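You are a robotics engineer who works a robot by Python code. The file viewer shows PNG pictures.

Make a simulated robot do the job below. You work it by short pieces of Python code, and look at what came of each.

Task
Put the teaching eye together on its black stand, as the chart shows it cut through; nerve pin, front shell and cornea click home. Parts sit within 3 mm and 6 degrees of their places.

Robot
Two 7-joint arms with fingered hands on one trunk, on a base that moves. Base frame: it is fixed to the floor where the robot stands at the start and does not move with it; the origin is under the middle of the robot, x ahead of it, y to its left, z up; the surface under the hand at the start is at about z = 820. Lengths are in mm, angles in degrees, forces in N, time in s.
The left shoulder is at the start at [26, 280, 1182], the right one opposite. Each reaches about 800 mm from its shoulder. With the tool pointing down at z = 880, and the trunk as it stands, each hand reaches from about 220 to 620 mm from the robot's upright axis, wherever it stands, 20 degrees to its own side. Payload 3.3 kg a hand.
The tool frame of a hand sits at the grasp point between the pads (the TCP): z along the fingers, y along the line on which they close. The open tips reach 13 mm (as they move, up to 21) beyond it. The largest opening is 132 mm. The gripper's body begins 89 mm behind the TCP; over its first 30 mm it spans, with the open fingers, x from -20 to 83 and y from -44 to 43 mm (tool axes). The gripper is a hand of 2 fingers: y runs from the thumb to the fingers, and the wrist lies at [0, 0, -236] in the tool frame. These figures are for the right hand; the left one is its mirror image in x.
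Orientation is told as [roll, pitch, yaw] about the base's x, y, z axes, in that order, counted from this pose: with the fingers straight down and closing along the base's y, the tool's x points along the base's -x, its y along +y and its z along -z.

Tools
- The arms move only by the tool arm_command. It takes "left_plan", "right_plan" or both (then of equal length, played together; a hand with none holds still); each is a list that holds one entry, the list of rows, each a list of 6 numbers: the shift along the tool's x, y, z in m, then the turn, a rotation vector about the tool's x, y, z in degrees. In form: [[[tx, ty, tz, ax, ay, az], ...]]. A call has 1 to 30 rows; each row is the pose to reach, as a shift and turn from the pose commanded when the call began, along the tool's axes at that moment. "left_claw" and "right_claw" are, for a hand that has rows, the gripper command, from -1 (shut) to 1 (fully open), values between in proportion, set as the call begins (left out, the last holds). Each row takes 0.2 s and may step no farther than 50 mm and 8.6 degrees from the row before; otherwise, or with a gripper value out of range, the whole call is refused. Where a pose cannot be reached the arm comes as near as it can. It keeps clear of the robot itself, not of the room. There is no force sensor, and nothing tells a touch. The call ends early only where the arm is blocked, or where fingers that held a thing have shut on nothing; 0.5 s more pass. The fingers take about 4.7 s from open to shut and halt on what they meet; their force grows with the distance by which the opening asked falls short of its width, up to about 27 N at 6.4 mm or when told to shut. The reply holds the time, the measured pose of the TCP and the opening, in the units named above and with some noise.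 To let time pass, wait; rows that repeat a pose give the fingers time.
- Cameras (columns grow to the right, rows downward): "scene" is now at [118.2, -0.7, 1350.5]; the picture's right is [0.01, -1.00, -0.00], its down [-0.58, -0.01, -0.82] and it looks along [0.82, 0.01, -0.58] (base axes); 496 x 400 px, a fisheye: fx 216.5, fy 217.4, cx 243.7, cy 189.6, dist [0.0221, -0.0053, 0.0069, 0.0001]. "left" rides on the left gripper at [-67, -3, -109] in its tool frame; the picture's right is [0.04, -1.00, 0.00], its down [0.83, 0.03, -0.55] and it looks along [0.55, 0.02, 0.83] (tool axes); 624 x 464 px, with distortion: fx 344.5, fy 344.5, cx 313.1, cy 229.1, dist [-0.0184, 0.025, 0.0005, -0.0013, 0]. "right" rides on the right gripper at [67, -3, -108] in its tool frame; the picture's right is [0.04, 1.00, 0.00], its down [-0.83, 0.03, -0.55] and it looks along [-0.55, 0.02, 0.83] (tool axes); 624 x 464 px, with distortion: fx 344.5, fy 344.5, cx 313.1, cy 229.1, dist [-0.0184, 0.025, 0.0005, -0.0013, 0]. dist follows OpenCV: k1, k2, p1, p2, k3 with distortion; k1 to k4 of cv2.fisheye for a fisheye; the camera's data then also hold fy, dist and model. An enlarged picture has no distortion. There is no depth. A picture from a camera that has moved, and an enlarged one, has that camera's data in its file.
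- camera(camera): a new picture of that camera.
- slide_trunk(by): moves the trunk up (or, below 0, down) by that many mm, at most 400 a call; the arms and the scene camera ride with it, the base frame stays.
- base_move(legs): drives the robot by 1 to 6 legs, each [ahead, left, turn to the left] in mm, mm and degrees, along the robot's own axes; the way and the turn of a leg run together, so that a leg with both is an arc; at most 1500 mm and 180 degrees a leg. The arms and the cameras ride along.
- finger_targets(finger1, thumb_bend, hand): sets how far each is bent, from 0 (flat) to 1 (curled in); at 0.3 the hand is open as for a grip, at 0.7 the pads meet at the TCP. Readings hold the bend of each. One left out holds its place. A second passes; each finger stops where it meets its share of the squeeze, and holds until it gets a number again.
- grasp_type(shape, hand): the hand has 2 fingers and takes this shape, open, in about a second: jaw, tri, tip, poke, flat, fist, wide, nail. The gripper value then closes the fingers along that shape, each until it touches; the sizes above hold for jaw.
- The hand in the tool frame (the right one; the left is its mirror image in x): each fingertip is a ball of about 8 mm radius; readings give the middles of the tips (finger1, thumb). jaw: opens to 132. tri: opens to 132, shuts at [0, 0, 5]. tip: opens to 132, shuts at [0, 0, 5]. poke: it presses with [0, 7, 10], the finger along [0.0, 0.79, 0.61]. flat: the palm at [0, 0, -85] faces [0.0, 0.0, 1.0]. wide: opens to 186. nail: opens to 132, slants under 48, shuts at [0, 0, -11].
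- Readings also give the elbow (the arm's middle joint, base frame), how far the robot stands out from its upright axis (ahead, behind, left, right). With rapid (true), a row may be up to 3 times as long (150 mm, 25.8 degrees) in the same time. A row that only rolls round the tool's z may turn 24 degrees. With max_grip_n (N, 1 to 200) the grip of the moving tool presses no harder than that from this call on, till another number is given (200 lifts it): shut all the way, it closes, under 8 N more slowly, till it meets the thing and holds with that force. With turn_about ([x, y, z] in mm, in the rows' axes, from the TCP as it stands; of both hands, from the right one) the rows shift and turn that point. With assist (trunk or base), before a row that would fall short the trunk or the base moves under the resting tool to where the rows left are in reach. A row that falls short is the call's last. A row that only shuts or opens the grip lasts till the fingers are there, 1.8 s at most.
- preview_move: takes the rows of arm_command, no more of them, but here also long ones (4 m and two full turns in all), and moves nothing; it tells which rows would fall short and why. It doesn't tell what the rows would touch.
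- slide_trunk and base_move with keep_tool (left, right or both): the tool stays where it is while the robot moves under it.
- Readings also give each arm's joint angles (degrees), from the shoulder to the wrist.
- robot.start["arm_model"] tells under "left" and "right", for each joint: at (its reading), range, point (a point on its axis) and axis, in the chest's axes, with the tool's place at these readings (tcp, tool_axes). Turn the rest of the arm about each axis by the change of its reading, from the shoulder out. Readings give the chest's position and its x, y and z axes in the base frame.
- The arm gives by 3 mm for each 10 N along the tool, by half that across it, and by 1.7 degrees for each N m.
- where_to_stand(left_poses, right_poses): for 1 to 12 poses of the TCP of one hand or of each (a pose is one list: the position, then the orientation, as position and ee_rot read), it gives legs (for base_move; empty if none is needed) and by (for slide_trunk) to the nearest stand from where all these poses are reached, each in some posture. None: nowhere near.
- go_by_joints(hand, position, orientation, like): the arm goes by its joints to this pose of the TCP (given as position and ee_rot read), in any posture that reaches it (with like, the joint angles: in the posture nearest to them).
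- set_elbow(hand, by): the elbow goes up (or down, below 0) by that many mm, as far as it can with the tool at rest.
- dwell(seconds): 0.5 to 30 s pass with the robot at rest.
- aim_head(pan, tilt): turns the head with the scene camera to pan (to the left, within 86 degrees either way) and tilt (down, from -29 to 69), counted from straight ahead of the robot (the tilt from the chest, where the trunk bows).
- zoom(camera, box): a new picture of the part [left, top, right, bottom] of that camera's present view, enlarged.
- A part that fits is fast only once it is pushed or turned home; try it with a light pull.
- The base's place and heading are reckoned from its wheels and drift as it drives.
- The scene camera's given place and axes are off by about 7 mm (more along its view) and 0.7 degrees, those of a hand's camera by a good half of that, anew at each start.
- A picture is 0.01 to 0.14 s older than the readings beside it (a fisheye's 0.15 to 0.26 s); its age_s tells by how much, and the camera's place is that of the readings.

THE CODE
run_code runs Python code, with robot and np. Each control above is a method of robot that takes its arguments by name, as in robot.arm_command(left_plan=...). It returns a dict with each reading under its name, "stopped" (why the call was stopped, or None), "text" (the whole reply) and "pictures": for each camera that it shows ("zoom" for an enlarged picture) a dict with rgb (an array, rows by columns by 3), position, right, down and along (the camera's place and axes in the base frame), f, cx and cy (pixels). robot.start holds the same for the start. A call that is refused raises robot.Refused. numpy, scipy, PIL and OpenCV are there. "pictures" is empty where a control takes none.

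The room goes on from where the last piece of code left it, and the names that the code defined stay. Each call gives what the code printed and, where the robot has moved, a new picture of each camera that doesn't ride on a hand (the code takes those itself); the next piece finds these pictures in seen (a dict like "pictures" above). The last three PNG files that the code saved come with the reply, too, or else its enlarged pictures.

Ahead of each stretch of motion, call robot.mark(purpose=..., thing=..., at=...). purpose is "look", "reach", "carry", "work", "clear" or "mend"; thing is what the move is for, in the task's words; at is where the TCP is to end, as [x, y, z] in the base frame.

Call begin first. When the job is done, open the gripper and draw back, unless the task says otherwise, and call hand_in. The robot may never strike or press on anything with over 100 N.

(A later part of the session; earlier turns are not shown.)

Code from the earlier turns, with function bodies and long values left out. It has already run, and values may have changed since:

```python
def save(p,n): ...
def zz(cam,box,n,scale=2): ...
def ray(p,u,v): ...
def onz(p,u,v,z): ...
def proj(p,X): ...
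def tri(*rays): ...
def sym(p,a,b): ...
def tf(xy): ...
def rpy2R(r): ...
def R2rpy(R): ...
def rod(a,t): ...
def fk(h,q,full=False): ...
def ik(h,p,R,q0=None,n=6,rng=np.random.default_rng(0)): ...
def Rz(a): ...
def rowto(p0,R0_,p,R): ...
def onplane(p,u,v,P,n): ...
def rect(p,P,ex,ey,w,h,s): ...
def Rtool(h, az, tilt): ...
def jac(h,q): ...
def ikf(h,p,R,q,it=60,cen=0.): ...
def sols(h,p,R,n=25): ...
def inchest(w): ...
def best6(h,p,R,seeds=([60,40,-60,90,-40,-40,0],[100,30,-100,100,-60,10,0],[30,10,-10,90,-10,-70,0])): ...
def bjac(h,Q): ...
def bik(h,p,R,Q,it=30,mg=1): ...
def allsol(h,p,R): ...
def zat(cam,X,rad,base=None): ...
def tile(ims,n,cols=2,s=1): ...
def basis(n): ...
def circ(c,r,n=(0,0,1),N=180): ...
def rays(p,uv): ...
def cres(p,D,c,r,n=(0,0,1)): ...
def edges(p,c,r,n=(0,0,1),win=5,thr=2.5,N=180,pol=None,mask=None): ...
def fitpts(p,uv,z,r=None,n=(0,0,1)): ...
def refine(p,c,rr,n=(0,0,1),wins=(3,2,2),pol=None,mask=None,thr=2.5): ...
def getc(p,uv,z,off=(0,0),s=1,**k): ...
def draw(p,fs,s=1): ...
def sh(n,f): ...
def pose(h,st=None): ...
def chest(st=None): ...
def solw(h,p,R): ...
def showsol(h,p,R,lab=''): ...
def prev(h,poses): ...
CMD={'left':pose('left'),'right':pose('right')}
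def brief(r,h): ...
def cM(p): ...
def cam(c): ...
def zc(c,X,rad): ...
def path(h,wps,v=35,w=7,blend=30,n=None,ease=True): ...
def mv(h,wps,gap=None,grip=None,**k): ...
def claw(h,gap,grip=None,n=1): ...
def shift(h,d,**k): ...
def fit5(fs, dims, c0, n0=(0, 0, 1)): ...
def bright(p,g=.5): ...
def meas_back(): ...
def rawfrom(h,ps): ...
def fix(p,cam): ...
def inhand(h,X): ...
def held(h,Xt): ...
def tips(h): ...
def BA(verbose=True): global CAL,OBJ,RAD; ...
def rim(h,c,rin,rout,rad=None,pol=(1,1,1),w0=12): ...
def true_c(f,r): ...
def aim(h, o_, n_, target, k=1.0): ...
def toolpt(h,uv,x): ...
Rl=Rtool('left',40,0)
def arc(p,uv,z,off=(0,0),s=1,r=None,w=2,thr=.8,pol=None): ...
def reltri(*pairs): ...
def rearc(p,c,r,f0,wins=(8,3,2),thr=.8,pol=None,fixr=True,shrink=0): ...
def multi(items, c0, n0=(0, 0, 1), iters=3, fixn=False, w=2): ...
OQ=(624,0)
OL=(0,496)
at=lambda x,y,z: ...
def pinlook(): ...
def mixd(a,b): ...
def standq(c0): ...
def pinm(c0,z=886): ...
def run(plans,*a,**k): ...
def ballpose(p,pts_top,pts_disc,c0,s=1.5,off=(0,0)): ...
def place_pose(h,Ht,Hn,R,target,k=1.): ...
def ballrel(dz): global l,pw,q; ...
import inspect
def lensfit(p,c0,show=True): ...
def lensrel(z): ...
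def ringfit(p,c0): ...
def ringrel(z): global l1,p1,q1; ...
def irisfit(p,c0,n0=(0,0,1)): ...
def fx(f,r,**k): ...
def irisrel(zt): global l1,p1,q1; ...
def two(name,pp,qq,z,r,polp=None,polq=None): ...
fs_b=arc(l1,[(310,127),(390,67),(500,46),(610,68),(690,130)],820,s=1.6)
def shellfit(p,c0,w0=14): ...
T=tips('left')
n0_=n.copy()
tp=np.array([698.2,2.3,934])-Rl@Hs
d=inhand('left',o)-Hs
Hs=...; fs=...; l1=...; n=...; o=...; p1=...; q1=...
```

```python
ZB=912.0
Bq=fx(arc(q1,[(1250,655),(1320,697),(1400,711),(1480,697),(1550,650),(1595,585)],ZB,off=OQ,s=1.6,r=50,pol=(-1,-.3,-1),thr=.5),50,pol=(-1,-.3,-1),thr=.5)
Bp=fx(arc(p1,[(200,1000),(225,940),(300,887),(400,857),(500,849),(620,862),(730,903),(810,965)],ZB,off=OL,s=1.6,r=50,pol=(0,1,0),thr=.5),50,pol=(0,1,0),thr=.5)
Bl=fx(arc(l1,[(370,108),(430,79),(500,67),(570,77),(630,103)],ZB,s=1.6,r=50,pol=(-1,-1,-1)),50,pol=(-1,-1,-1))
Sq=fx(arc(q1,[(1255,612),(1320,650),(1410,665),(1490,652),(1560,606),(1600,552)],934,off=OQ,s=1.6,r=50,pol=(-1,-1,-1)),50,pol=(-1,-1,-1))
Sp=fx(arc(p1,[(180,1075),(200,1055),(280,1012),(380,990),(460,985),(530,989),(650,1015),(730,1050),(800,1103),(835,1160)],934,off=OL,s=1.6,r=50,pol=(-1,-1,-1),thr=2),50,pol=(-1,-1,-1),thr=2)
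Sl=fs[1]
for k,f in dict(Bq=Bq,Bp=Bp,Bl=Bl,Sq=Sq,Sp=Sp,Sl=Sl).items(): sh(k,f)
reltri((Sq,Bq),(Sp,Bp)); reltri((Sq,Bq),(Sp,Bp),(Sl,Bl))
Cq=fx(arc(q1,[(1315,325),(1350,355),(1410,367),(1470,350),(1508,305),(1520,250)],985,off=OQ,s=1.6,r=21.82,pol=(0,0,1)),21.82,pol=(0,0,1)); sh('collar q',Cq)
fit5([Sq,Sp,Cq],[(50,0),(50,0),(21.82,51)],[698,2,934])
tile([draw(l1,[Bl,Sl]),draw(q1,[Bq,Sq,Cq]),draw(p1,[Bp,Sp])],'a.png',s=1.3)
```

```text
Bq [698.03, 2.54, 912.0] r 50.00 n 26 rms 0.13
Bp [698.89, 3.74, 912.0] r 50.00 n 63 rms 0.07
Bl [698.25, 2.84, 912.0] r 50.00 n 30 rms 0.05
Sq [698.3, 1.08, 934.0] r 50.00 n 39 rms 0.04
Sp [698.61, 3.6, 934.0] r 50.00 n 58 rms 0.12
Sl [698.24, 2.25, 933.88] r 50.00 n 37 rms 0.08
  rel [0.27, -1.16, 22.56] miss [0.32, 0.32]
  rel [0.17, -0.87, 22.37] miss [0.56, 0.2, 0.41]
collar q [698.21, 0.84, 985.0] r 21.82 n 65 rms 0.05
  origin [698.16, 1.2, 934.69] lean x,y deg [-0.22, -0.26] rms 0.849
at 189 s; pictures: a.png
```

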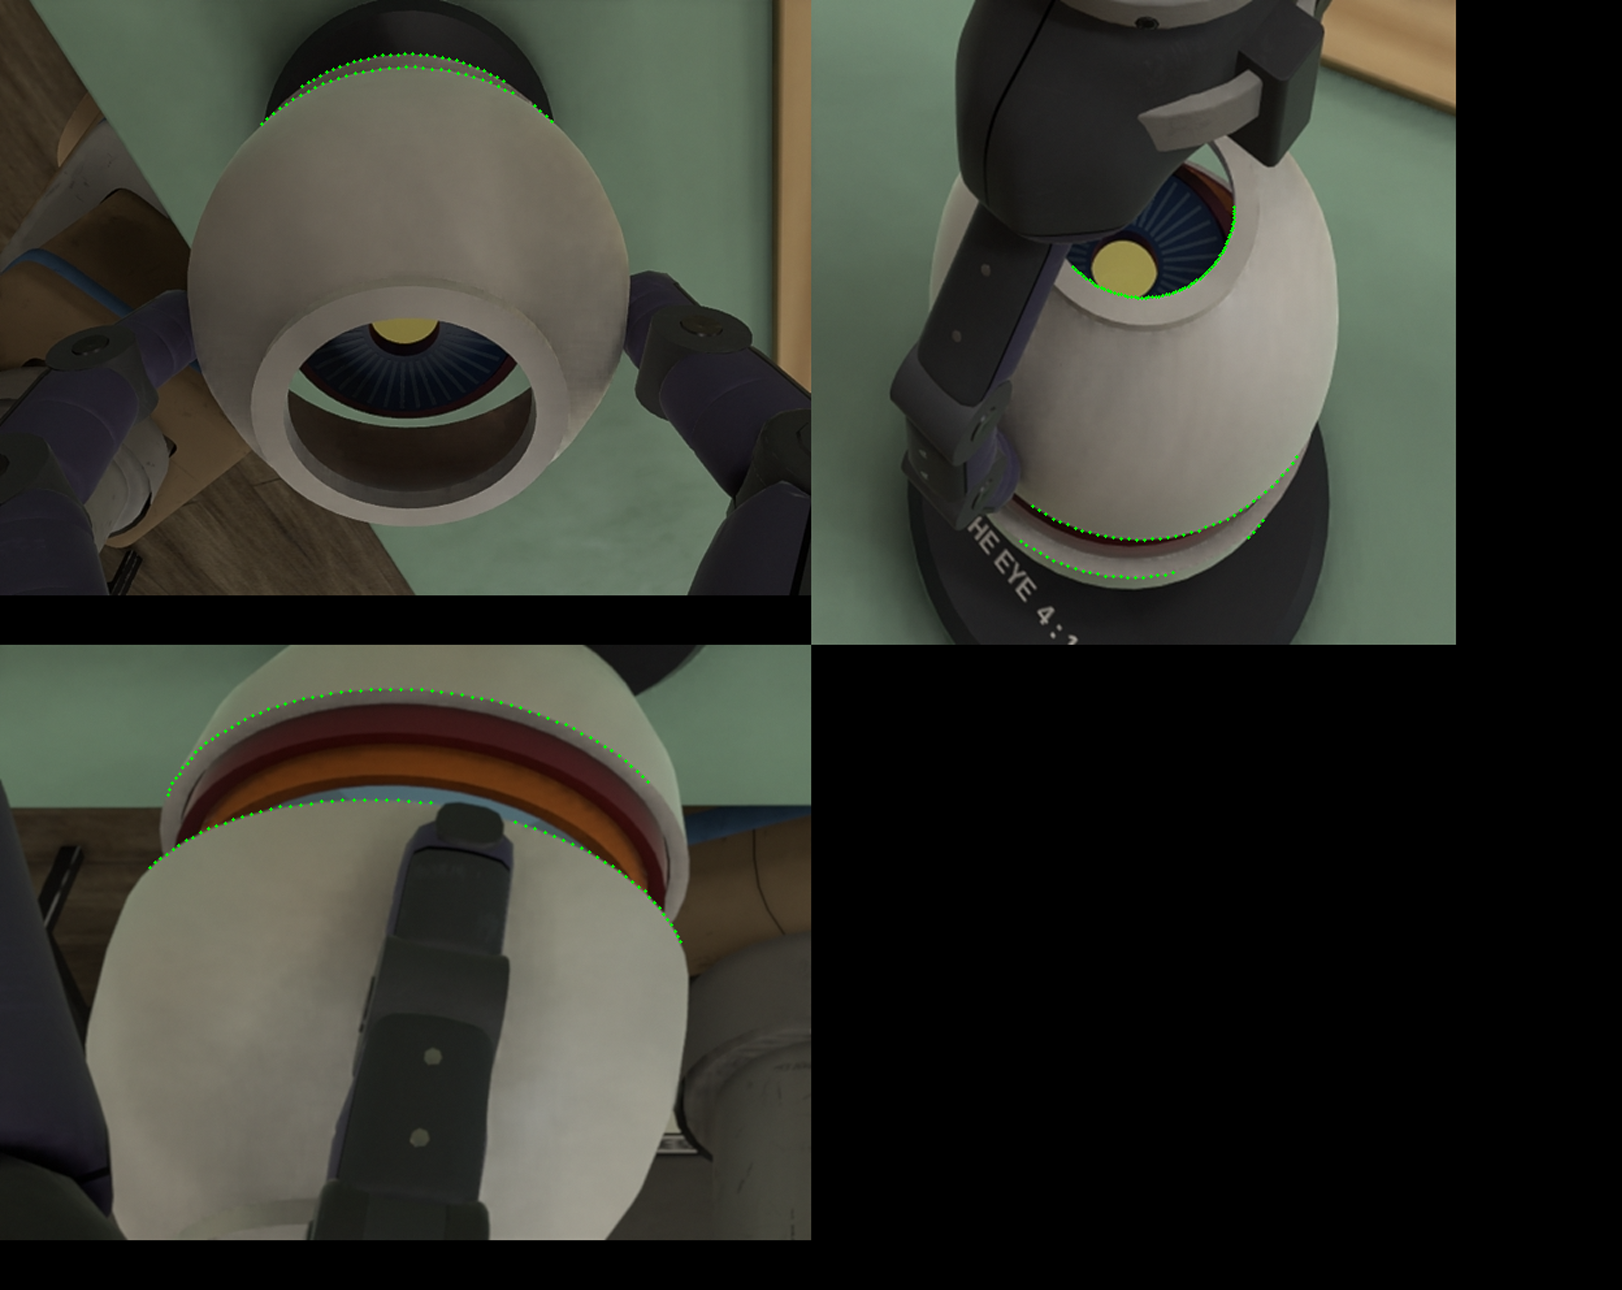

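```python
Kq=arc(q1,[(1240,665),(1310,710),(1395,725),(1470,712),(1515,690)],894,off=OQ,s=1.6,r=46.6,pol=(-1,-1,-1)); Kq=fx(Kq,46.6,pol=(-1,-1,-1)); sh('Kq',Kq); dKq=Bq['c']-Kq['c']
def shellrel(dz,show=True):
    global p1,q1,l1
    l1=zc('left',[698.2,2.5,932],70); q1=zc('scene',[698.2,2.5,928],66); p1=zc('right',[698.2,2.5,922],54)
    kq=rearc(q1,Kq['c'],46.6,Kq,pol=(-1,-1,-1),wins=(5,2,2)); bq=kq['c']+dKq
    bp=rearc(p1,Bp['c'],50,Bp,pol=(0,1,0),thr=.5,wins=(4,2,2),shrink=.1)
    sq=rearc(q1,bq+[0,0,dz],50,Sq,pol=(-1,-1,-1),wins=(3,2,2),shrink=.1); sp=rearc(p1,bp['c']+[0,0,dz],50,Sp,pol=(-1,-1,-1),thr=2,wins=(6,3,2),shrink=.1)
    cq=rearc(q1,bq+[0,0,dz+51],21.82,Cq,pol=(0,0,1),wins=(8,3,2))
    for k,f in dict(kq=kq,bp=bp,sq=sq,sp=sp,cq=cq).items(): sh(k,f)
    X=reltri((sq,bq),(sp,bp))
    o,n,fs=shellfit(l1,held('left',Hs)); print('  in hand',inhand('left',o))
    tile([draw(l1,fs),draw(q1,[kq,sq,cq]),draw(p1,[bp,sp])],'a.png',s=1.6); return X
shift('left',[-.2,1.0,-15.1],n=3)
X=shellrel(7.4)
```

```text
Kq [697.81, 2.83, 894.0] r 46.60 n 34 rms 0.09
t 190.0 stopped: None left [697.8, 4.5, 938.7] [-0.2, 0.1, 40.0] gap 89.3 bend [0.43, 0.43] tips [[1.1, 52.4, 5.1], [0.3, -54.7, 4.8]] 
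  q [118.8, -12.0, -104.0, 98.0, -66.4, 23.0, -18.1] chest [418.2, 65.1, 1183.3] [406.6, 66.6, -9.7]
  rows 3 err [0.61, 0.54, 1.34] [-0.22, -0.05, 0.0]
kq [697.8, 2.78, 894.0] r 46.60 n 33 rms 0.08
bp [698.81, 3.66, 912.0] r 50.00 n 54 rms 0.07
sq [698.74, 3.85, 919.4] r 50.00 n 33 rms 0.04
sp [698.43, 5.13, 919.4] r 50.00 n 50 rms 0.06
cq [698.71, 3.67, 970.4] r 21.82 n 65 rms 0.04
  rel [0.3, 1.19, 7.9] miss [0.31, 0.31]
  origin [698.32, 3.29, 918.87] lean x,y deg [-0.43, -0.74] rms 0.061
  in hand [-0.4 -1.2 18.5]
at 190 s; pictures: scene, a.png
```

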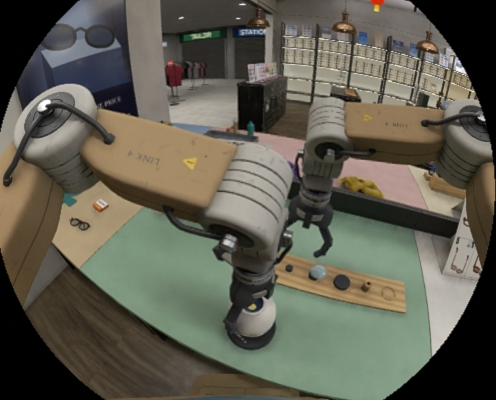

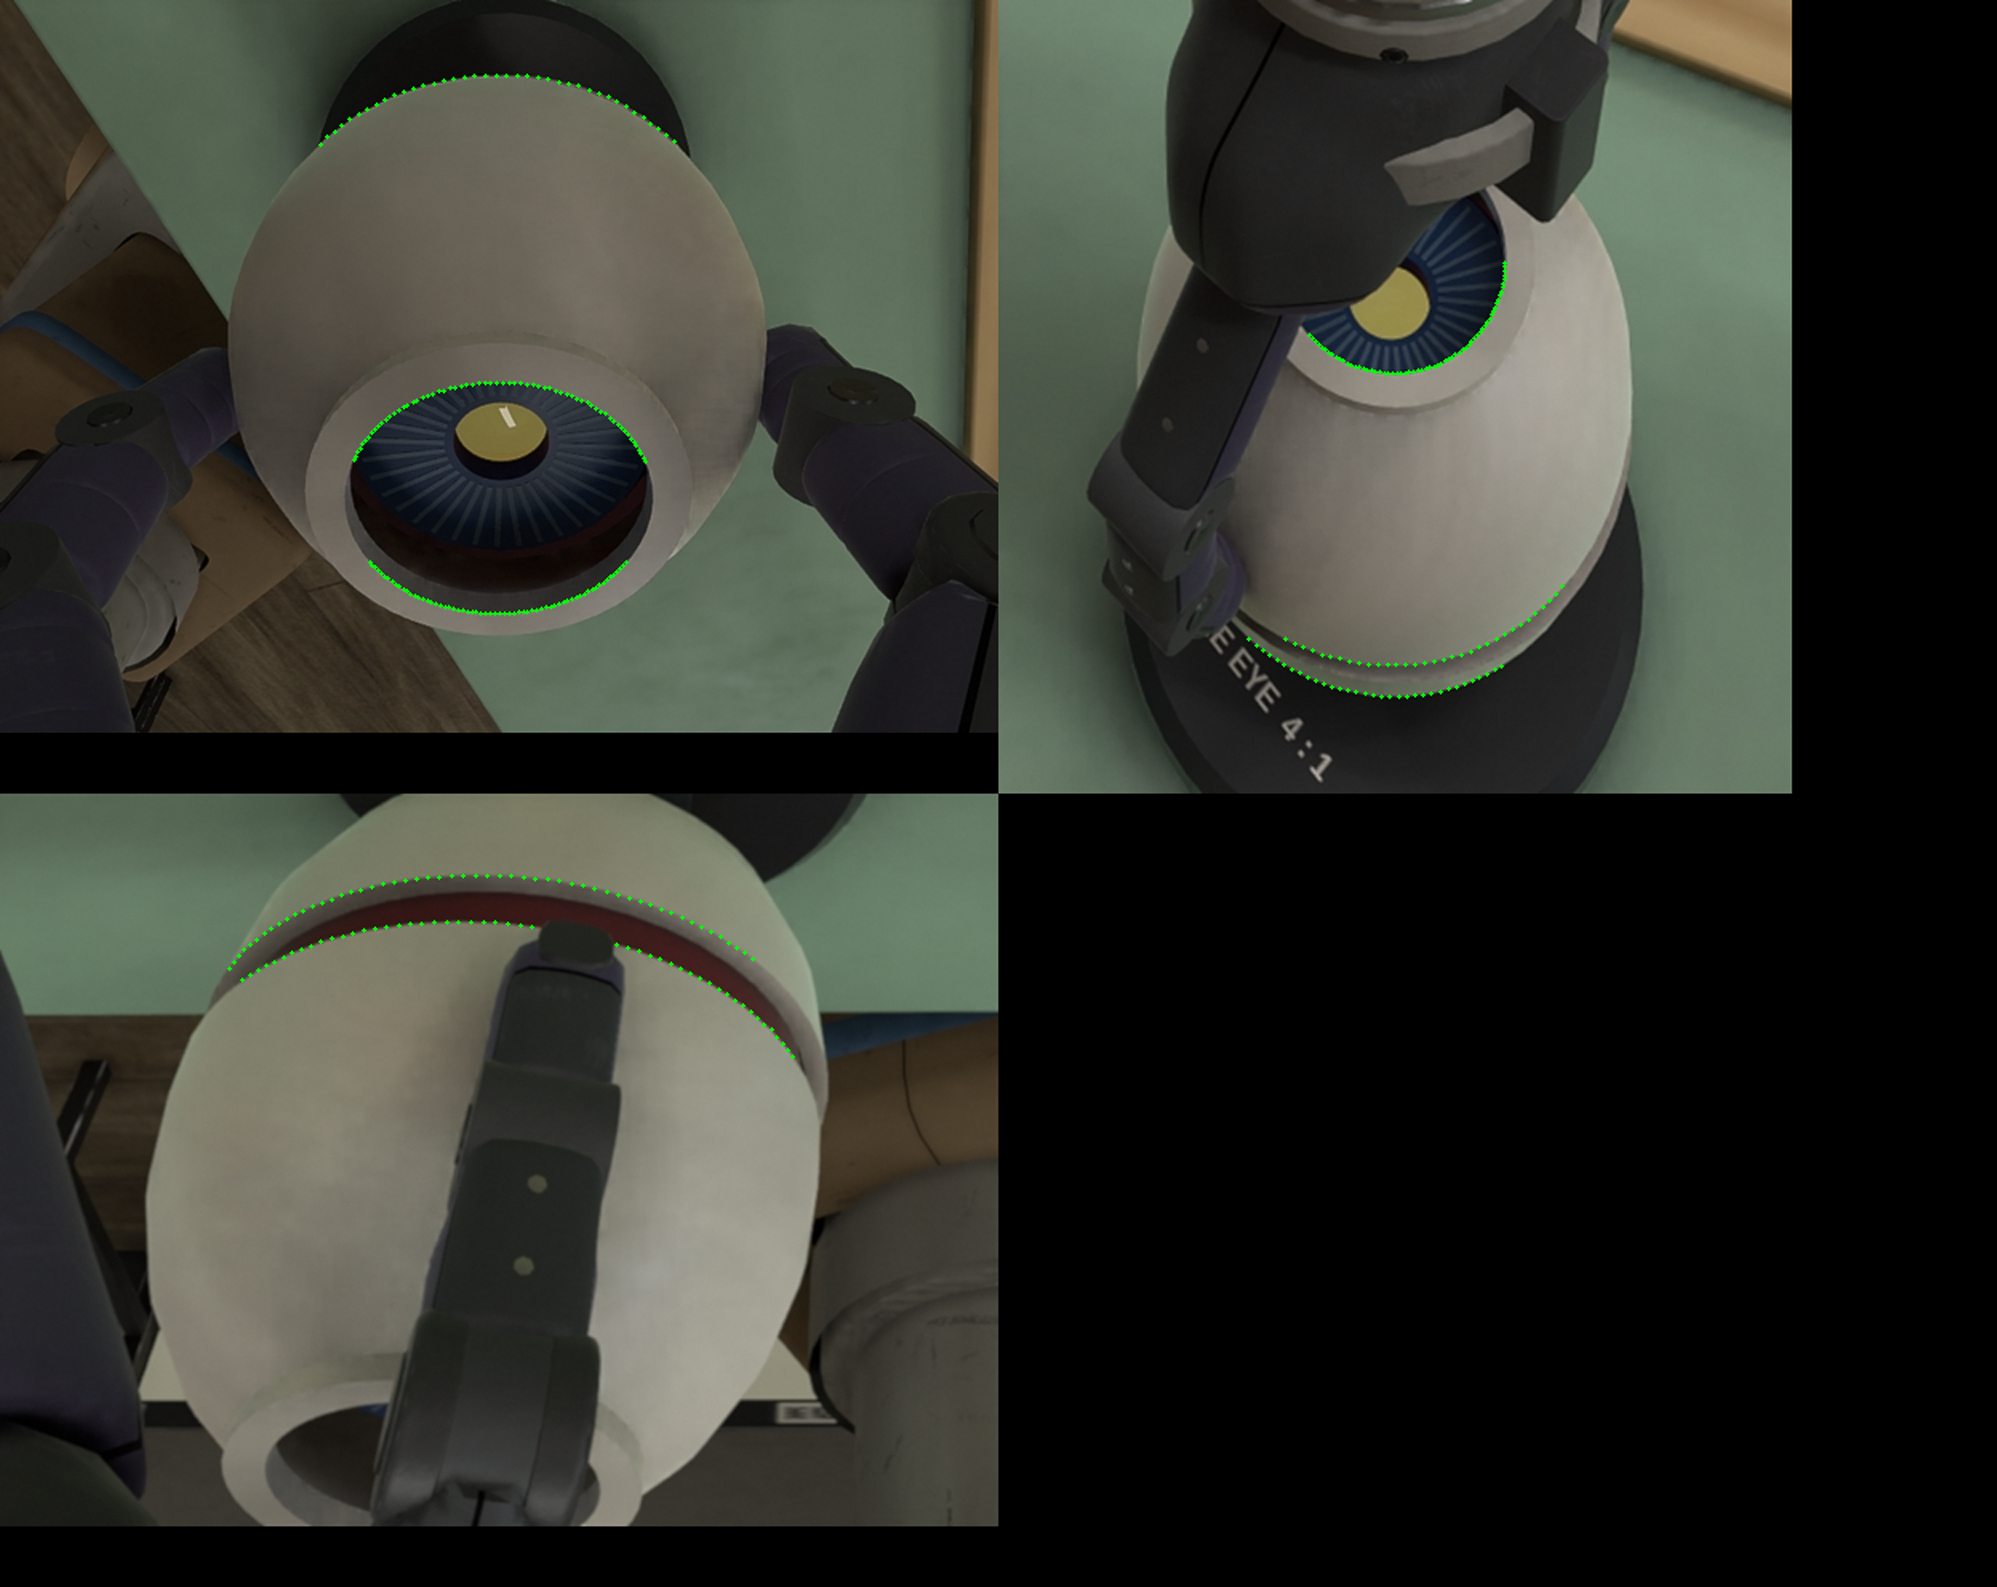

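```python
shift('left',[-.3,-.95,-1.0],n=2)
X=shellrel(6.9)
```

```text
t 190.6 stopped: None left [697.9, 4.0, 938.0] [-0.3, 0.1, 40.1] gap 89.3 bend [0.43, 0.43] tips [[1.1, 52.4, 5.1], [0.3, -54.7, 4.8]] 
  q [118.6, -12.2, -104.1, 97.8, -66.3, 22.9, -18.2] chest [418.2, 65.0, 1183.3] [406.6, 66.6, -9.7]
  rows 2 err [1.01, 0.99, 1.64] [-0.29, -0.12, 0.1]
kq [697.75, 2.66, 894.0] r 46.60 n 33 rms 0.09
bp [698.89, 3.65, 912.0] r 50.00 n 54 rms 0.06
sq [698.02, 3.23, 918.9] r 50.00 n 33 rms 0.04
sp [698.9, 3.72, 918.9] r 50.00 n 50 rms 0.07
cq [697.92, 3.07, 969.9] r 21.82 n 65 rms 0.04
  rel [-0.08, 0.61, 6.69] miss [0.31, 0.31]
  origin [698.17, 2.45, 917.97] lean x,y deg [-0.53, -0.79] rms 0.110
  in hand [-0.6 -1.3 18.4]
at 191 s; pictures: scene, a.png
```

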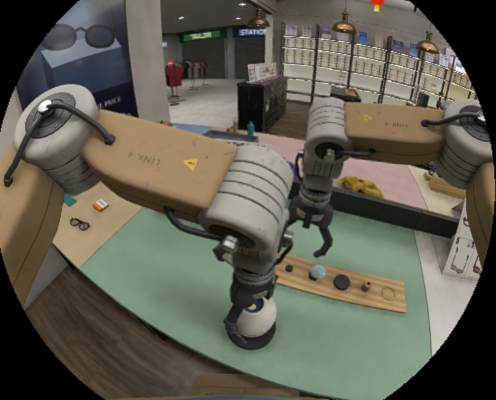

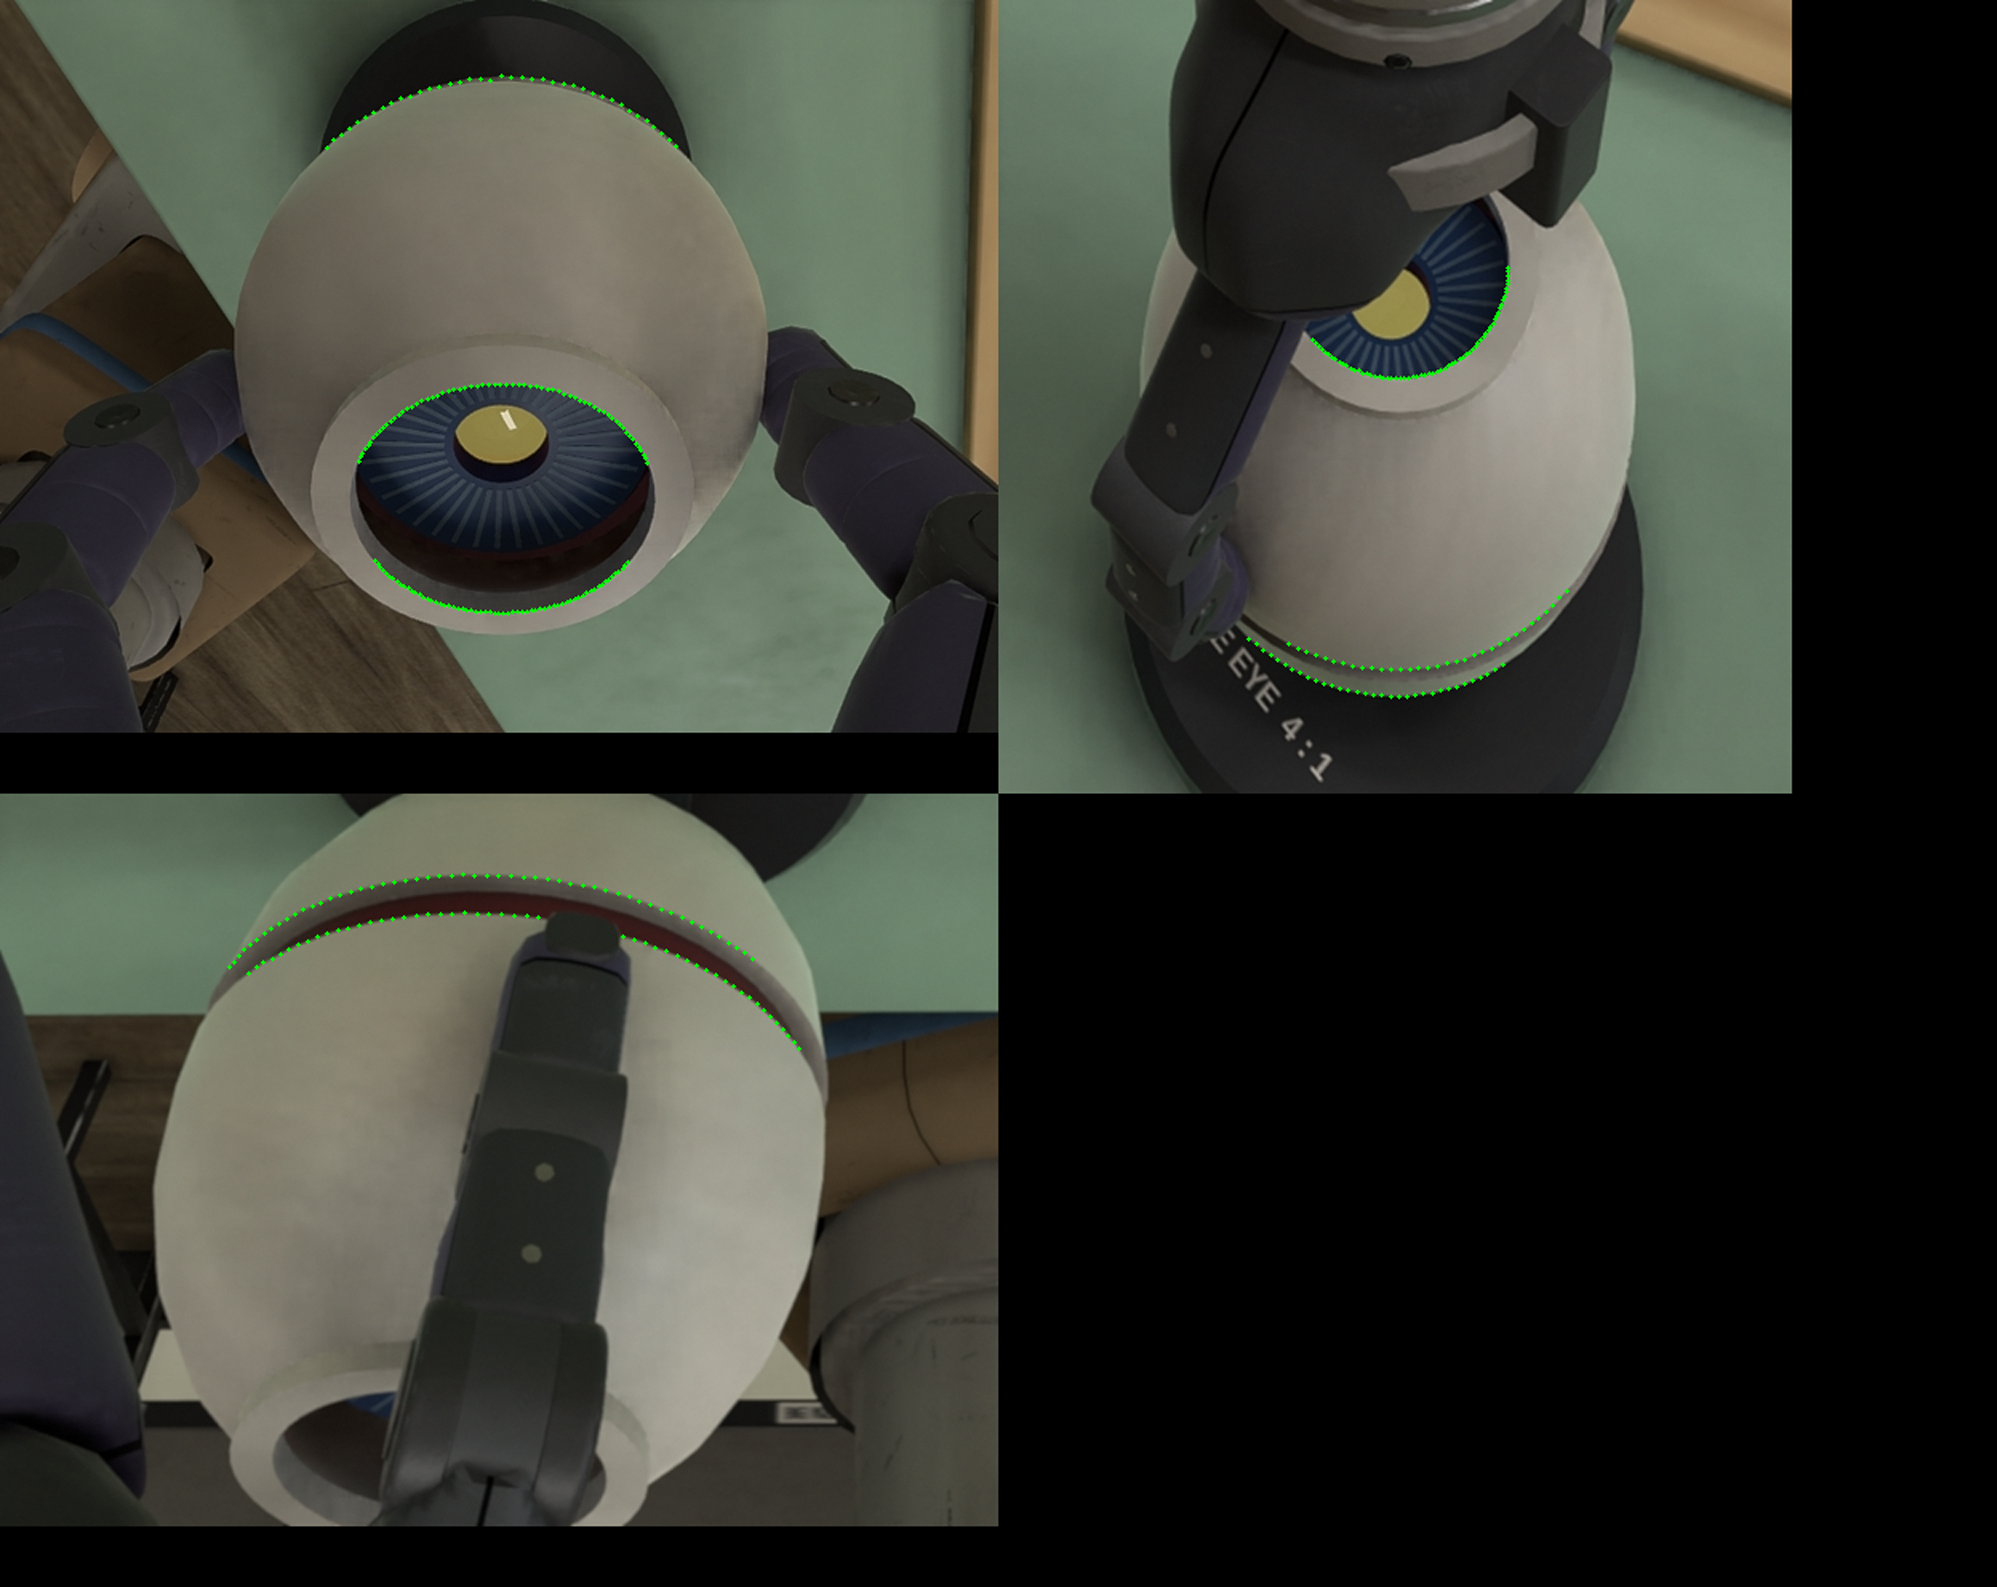

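```python
p0=CMD['left'][0]
run({'left':[(p0+[0,-.7,-.3],Rl),(p0+[0,-.7,-1.2],Rl),(p0+[0,-.7,-2.8],Rl)]},{'left':None})
X=shellrel(3.9)
```

```text
t 191.5 stopped: None left [697.0, 4.1, 935.4] [-0.3, 0.1, 40.0] gap 89.3 bend [0.43, 0.43] tips [[1.1, 52.4, 5.1], [0.3, -54.7, 4.8]] 
  q [118.2, -12.4, -104.4, 97.6, -66.2, 22.6, -18.3] chest [418.2, 65.1, 1183.3] [406.6, 66.6, -9.7]
  rows 3 err [0.11, 1.79, 1.84] [-0.29, -0.12, 0.0]
kq [697.88, 2.79, 894.0] r 46.60 n 33 rms 0.07
bp [698.85, 3.65, 912.0] r 50.00 n 54 rms 0.07
sq [698.45, 2.59, 915.9] r 50.00 n 31 rms 0.05
sp [699.0, 3.17, 915.9] r 50.00 n 51 rms 0.05
cq [698.43, 2.43, 966.9] r 21.82 n 65 rms 0.04
  rel [0.19, -0.13, 3.83] miss [0.28, 0.28]
  origin [698.03, 1.8, 915.12] lean x,y deg [-0.41, -0.86] rms 0.072
  in hand [-0.5 -1.1 18.4]
at 192 s; pictures: scene, a.png
```

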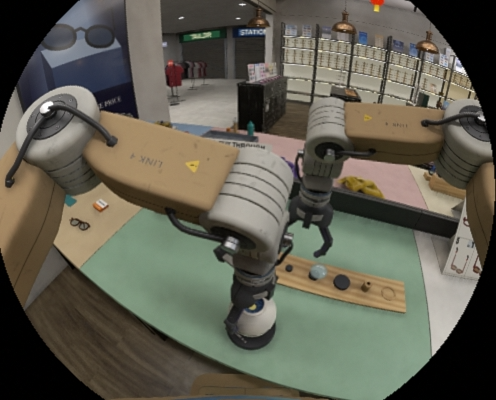

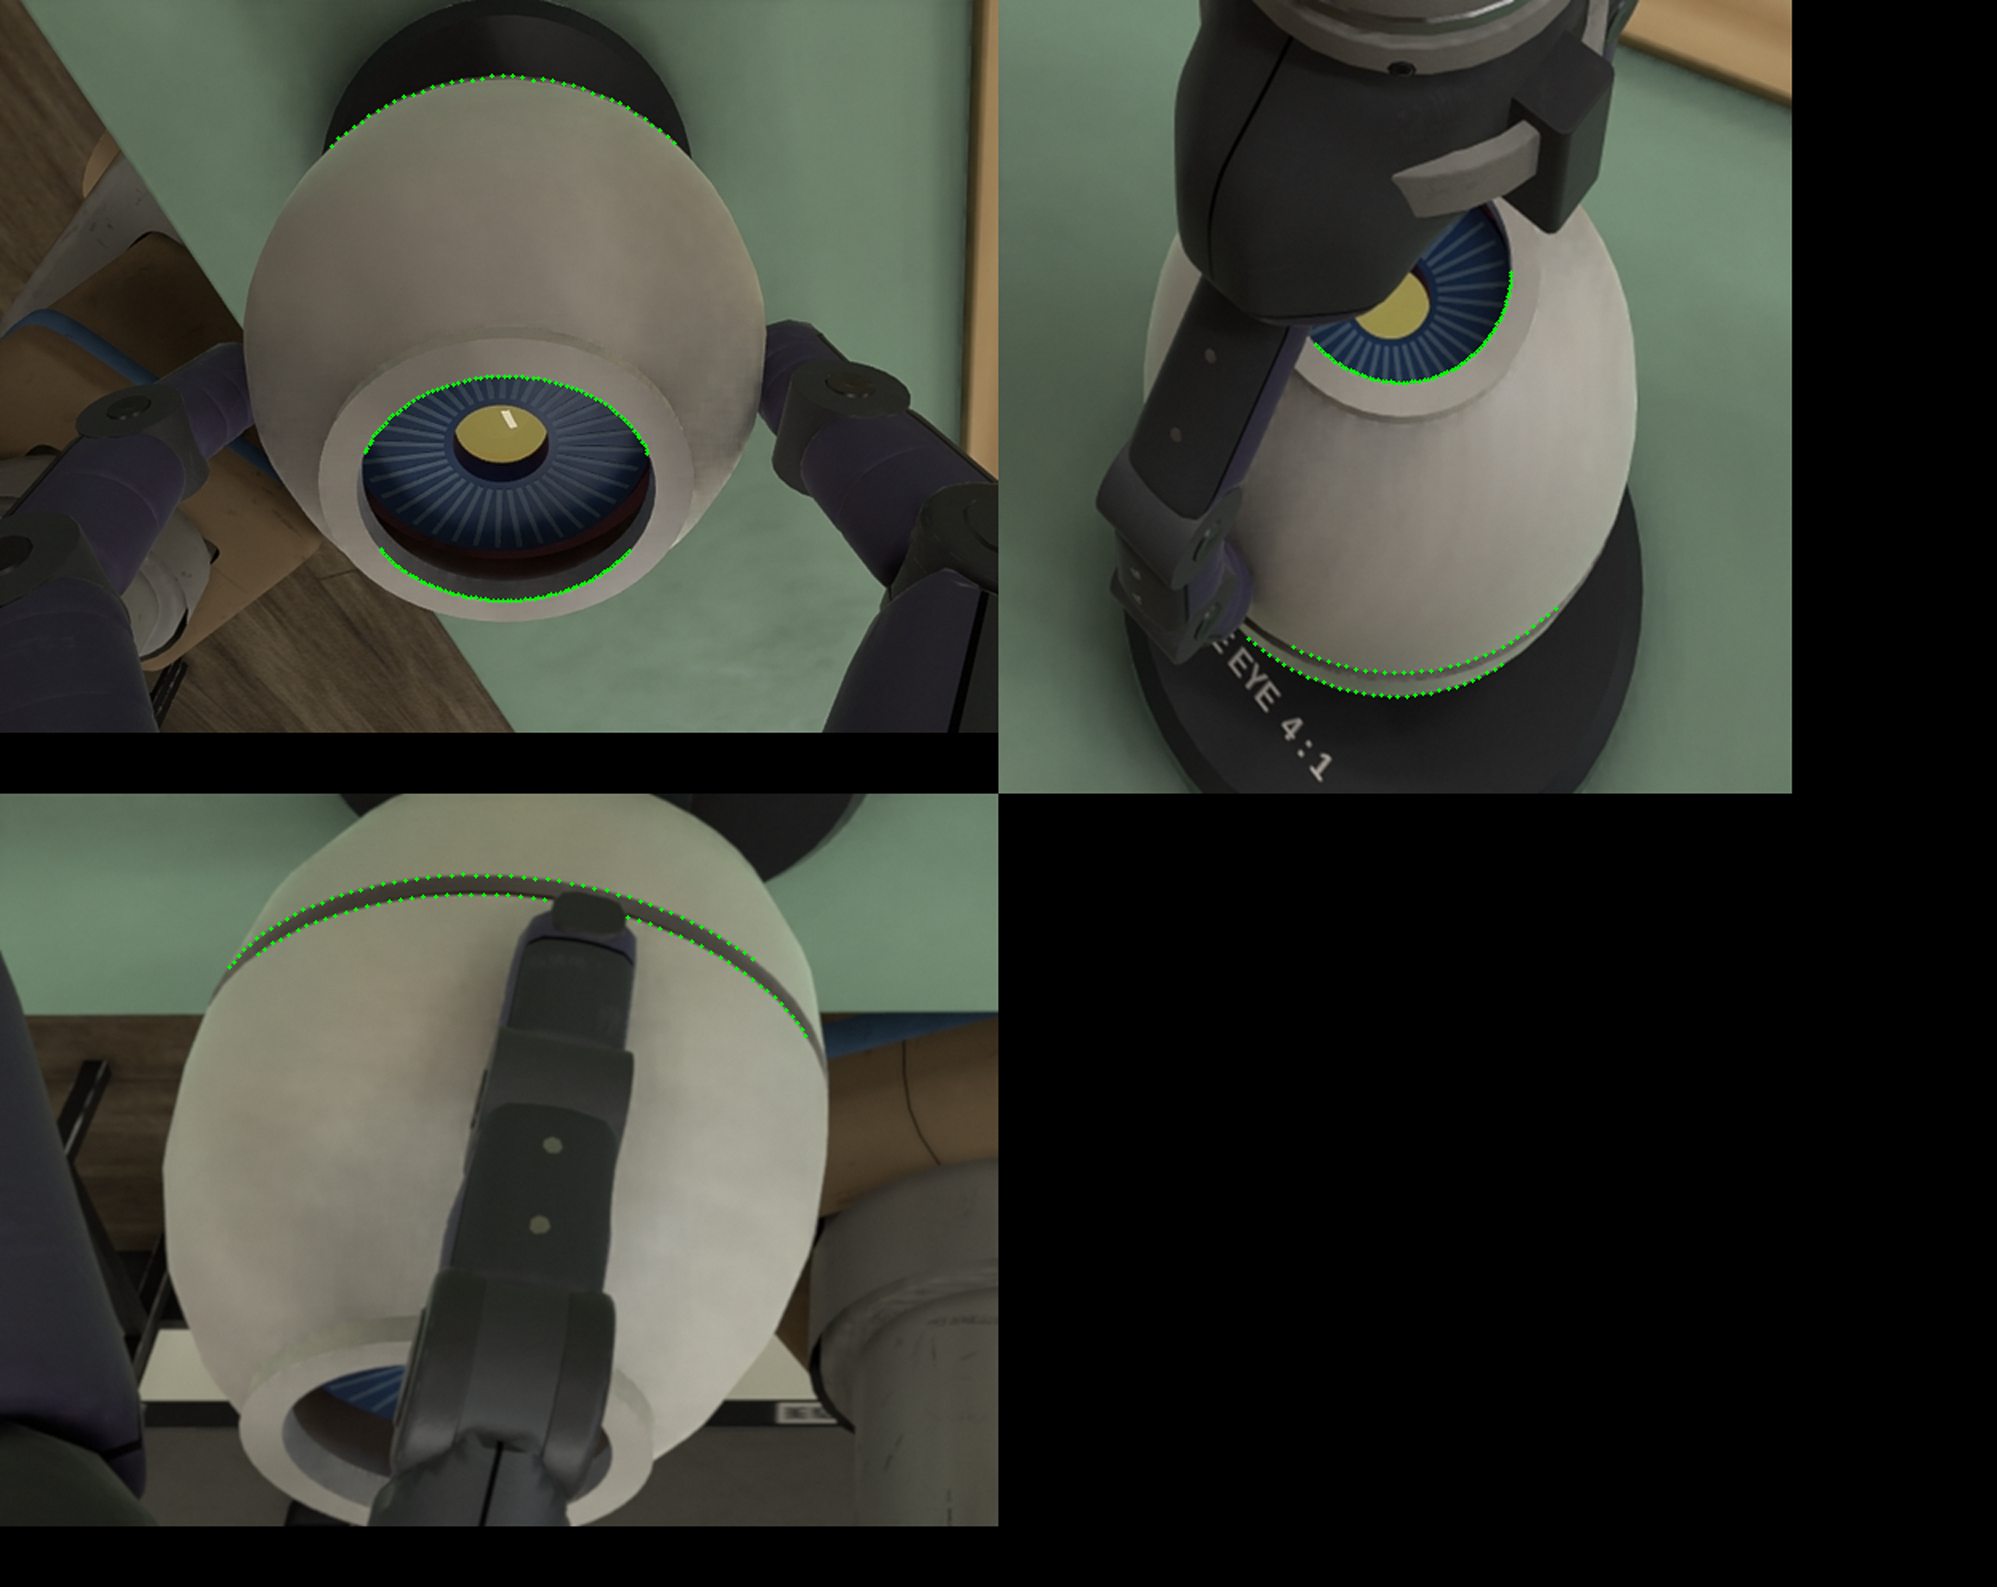

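```python
zc0=CMD['left'][0]+[-.1,0,-3.8]   # commanded pose at which the rims just meet
robot.mark(purpose='work',thing='front shell',at=[float(x) for x in zc0])
def seam():
    global p1,q1,l1
    l1=zc('left',[698.2,2.5,932],70); q1=zc('scene',[698.2,2.5,928],66); p1=zc('right',[698.2,2.5,922],54); p3=zc('right',[741,-23,913],18)
    kq=rearc(q1,Kq['c'],46.6,Kq,pol=(-1,-1,-1),wins=(5,2,2)); bq=kq['c']+dKq
    cq=rearc(q1,bq+[0,0,51],21.82,Cq,pol=(0,0,1),wins=(8,3,2)); sh('kq',kq); sh('cq',cq); print('  collar rel',(cq['c']-bq).round(2).tolist())
    o,n,fs=shellfit(l1,held('left',Hs)); print('  in hand',inhand('left',o))
    tile([l1,q1,p1,p3],'a.png',s=1.6)
mv('left',[(zc0+[0,0,-2.5],Rl)],gap=0,grip=24,n=4)
seam()
```

```text
t 192.6 stopped: None left [697.6, 3.6, 930.1] [-0.3, 0.0, 40.0] gap 87.0 bend [0.44, 0.43] tips [[1.1, 52.4, 5.1], [-0.5, -54.1, 5.7]] 
  q [117.7, -12.5, -104.8, 97.6, -65.9, 21.9, -18.2] chest [417.9, 65.2, 1183.4] [406.6, 66.7, -9.7]
  rows 4 err [0.81, 1.29, 2.84] [-0.23, -0.19, -0.0]
kq [697.78, 2.73, 894.0] r 46.60 n 33 rms 0.08
cq [697.89, 2.64, 963.0] r 21.82 n 65 rms 0.03
  collar rel [-0.11, 0.2, 51.0]
  origin [697.5, 2.04, 909.01] lean x,y deg [-0.22, -0.62] rms 0.051
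  in hand [-0.4 -0.7 18.2]
at 193 s; pictures: scene, a.png
```

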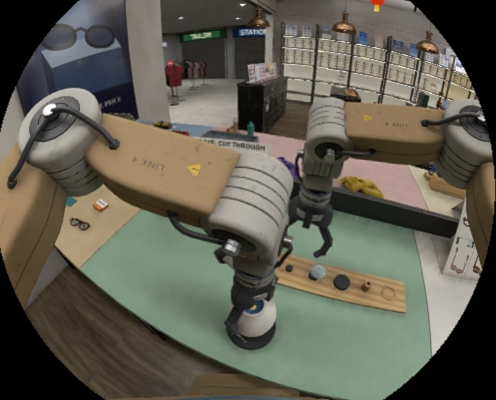

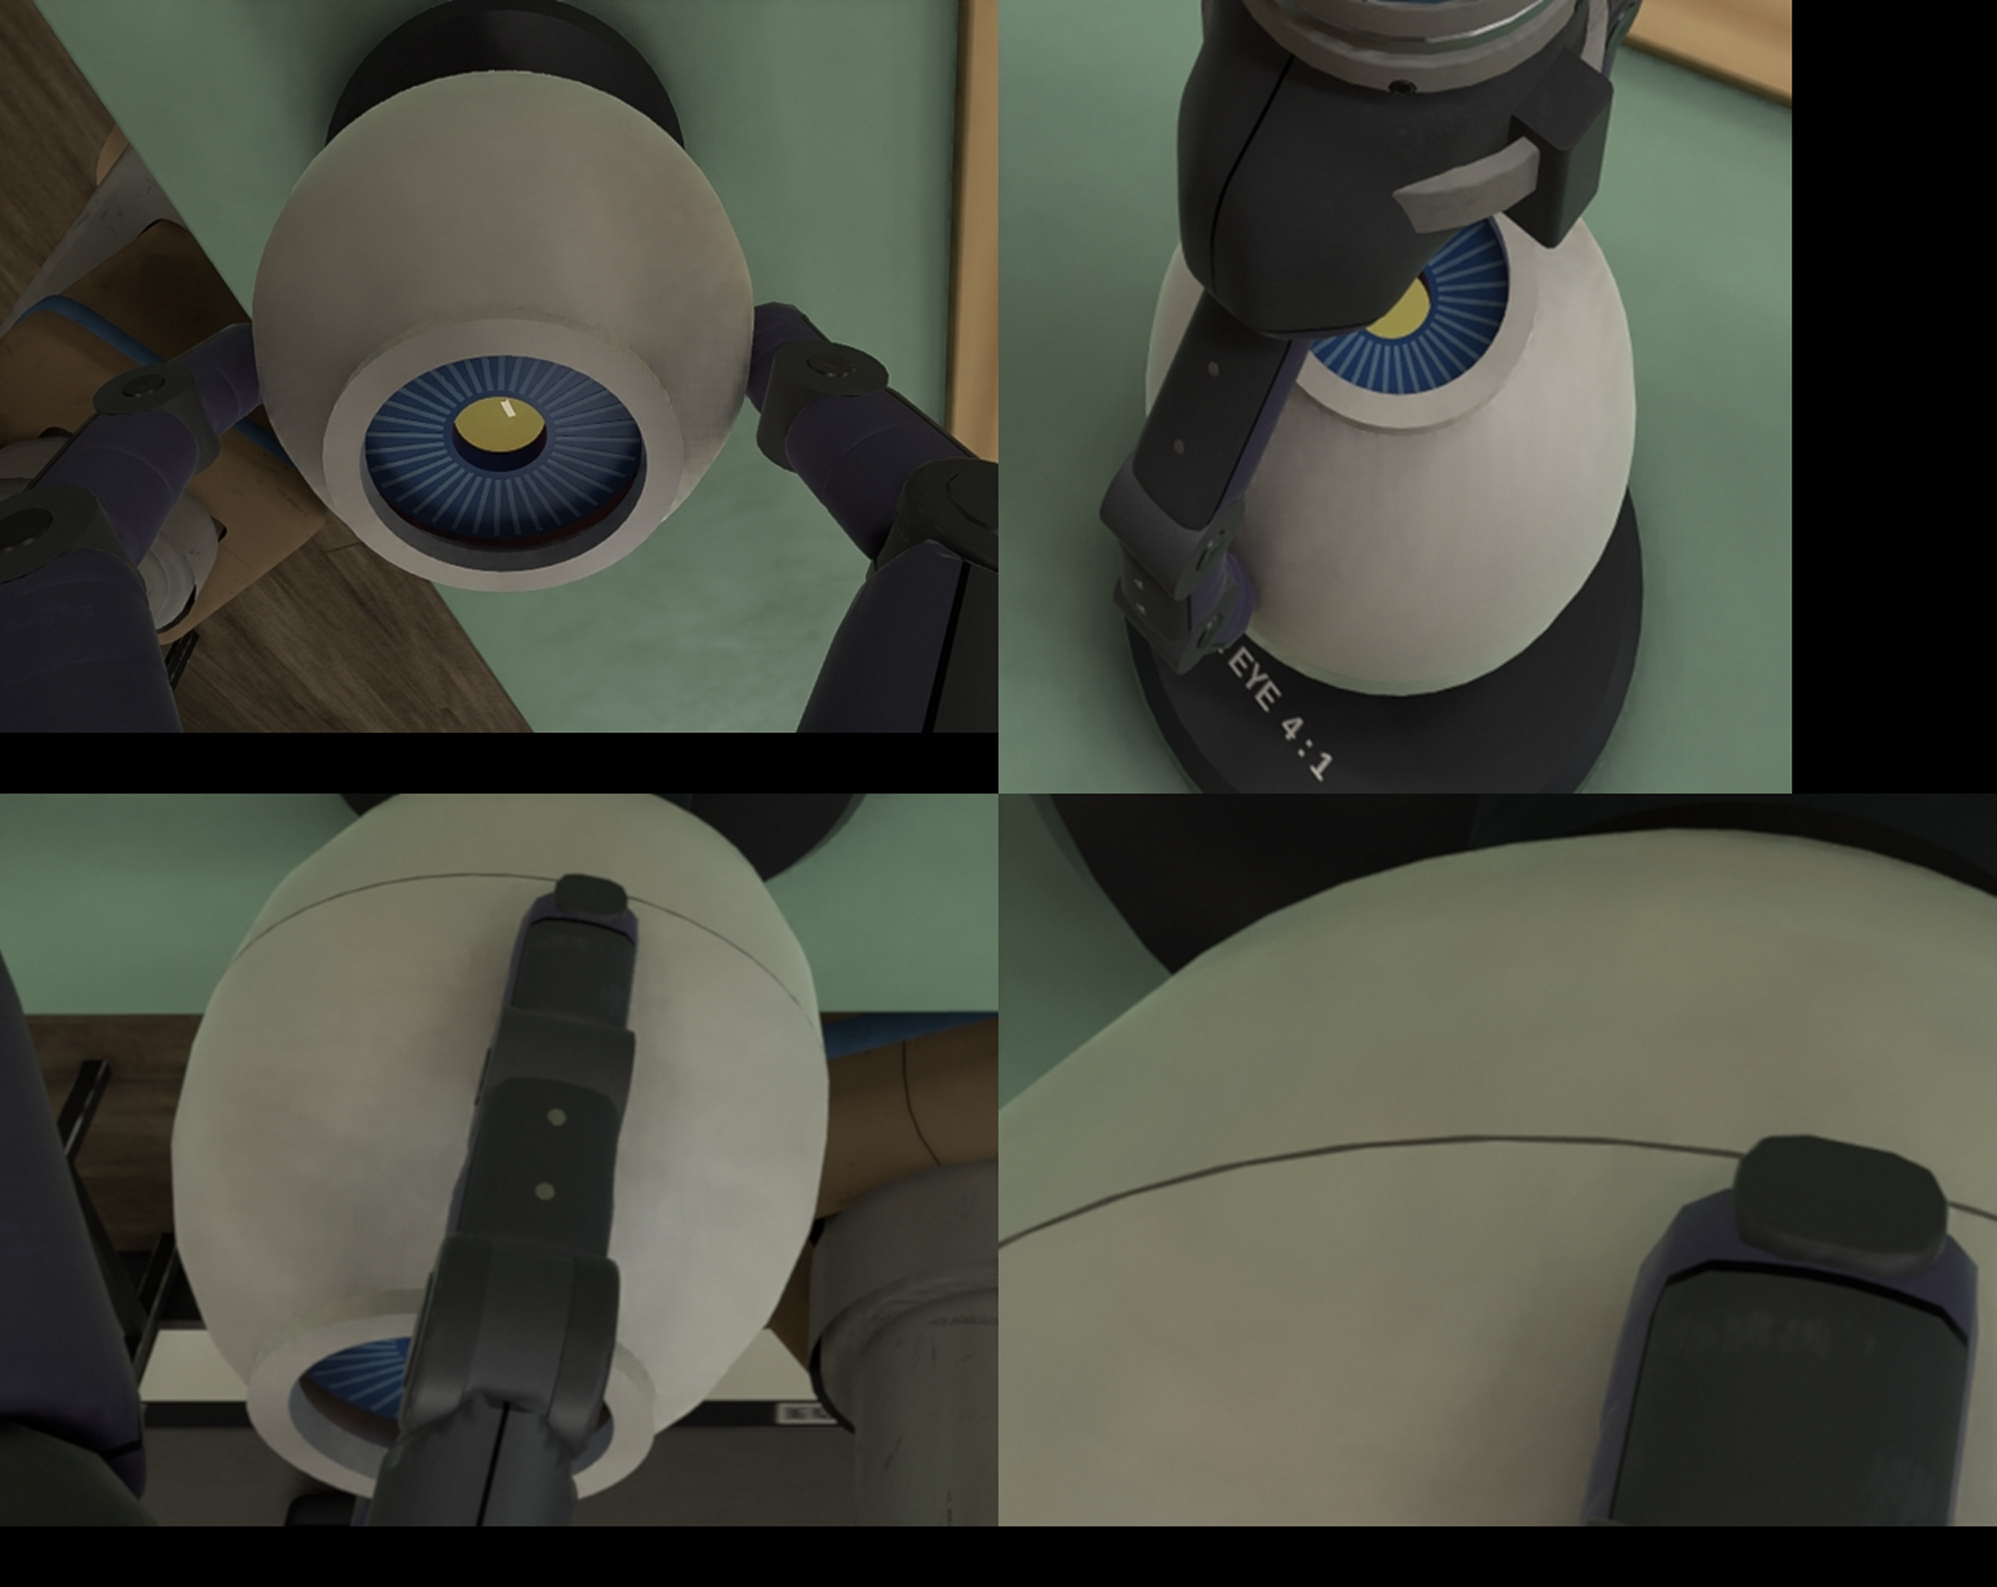

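```python
mv('left',[(zc0+[0,0,-9.5],Rl)],n=4)
seam()
```

```text
t 193.5 stopped: None left [697.3, 2.6, 928.6] [-0.6, 0.1, 40.1] gap 85.8 bend [0.44, 0.44] tips [[1.1, 52.4, 5.1], [-0.5, -54.1, 5.7]] 
  q [117.4, -12.5, -105.0, 97.5, -65.8, 21.4, -18.3] chest [417.7, 63.4, 1181.7] [406.6, 66.7, -9.7]
  rows 4 err [0.51, 0.29, 8.34] [-0.52, -0.31, 0.1]
kq [697.72, 2.79, 894.0] r 46.60 n 32 rms 0.07
cq [697.97, 2.83, 963.0] r 21.82 n 65 rms 0.04
  collar rel [0.03, 0.32, 51.0]
code59:10: RuntimeWarning: Mean of empty slice.
  return dict(c=c,r=rr,E=E,rms=np.sqrt((s_.fun[:-1]**2).mean()),p=p)
  origin [697.34, 2.15, 903.44] lean x,y deg [-0.07, -0.81] rms 0.046
  in hand [-0.3 -0.5 16.8]
at 194 s; pictures: scene, a.png
```

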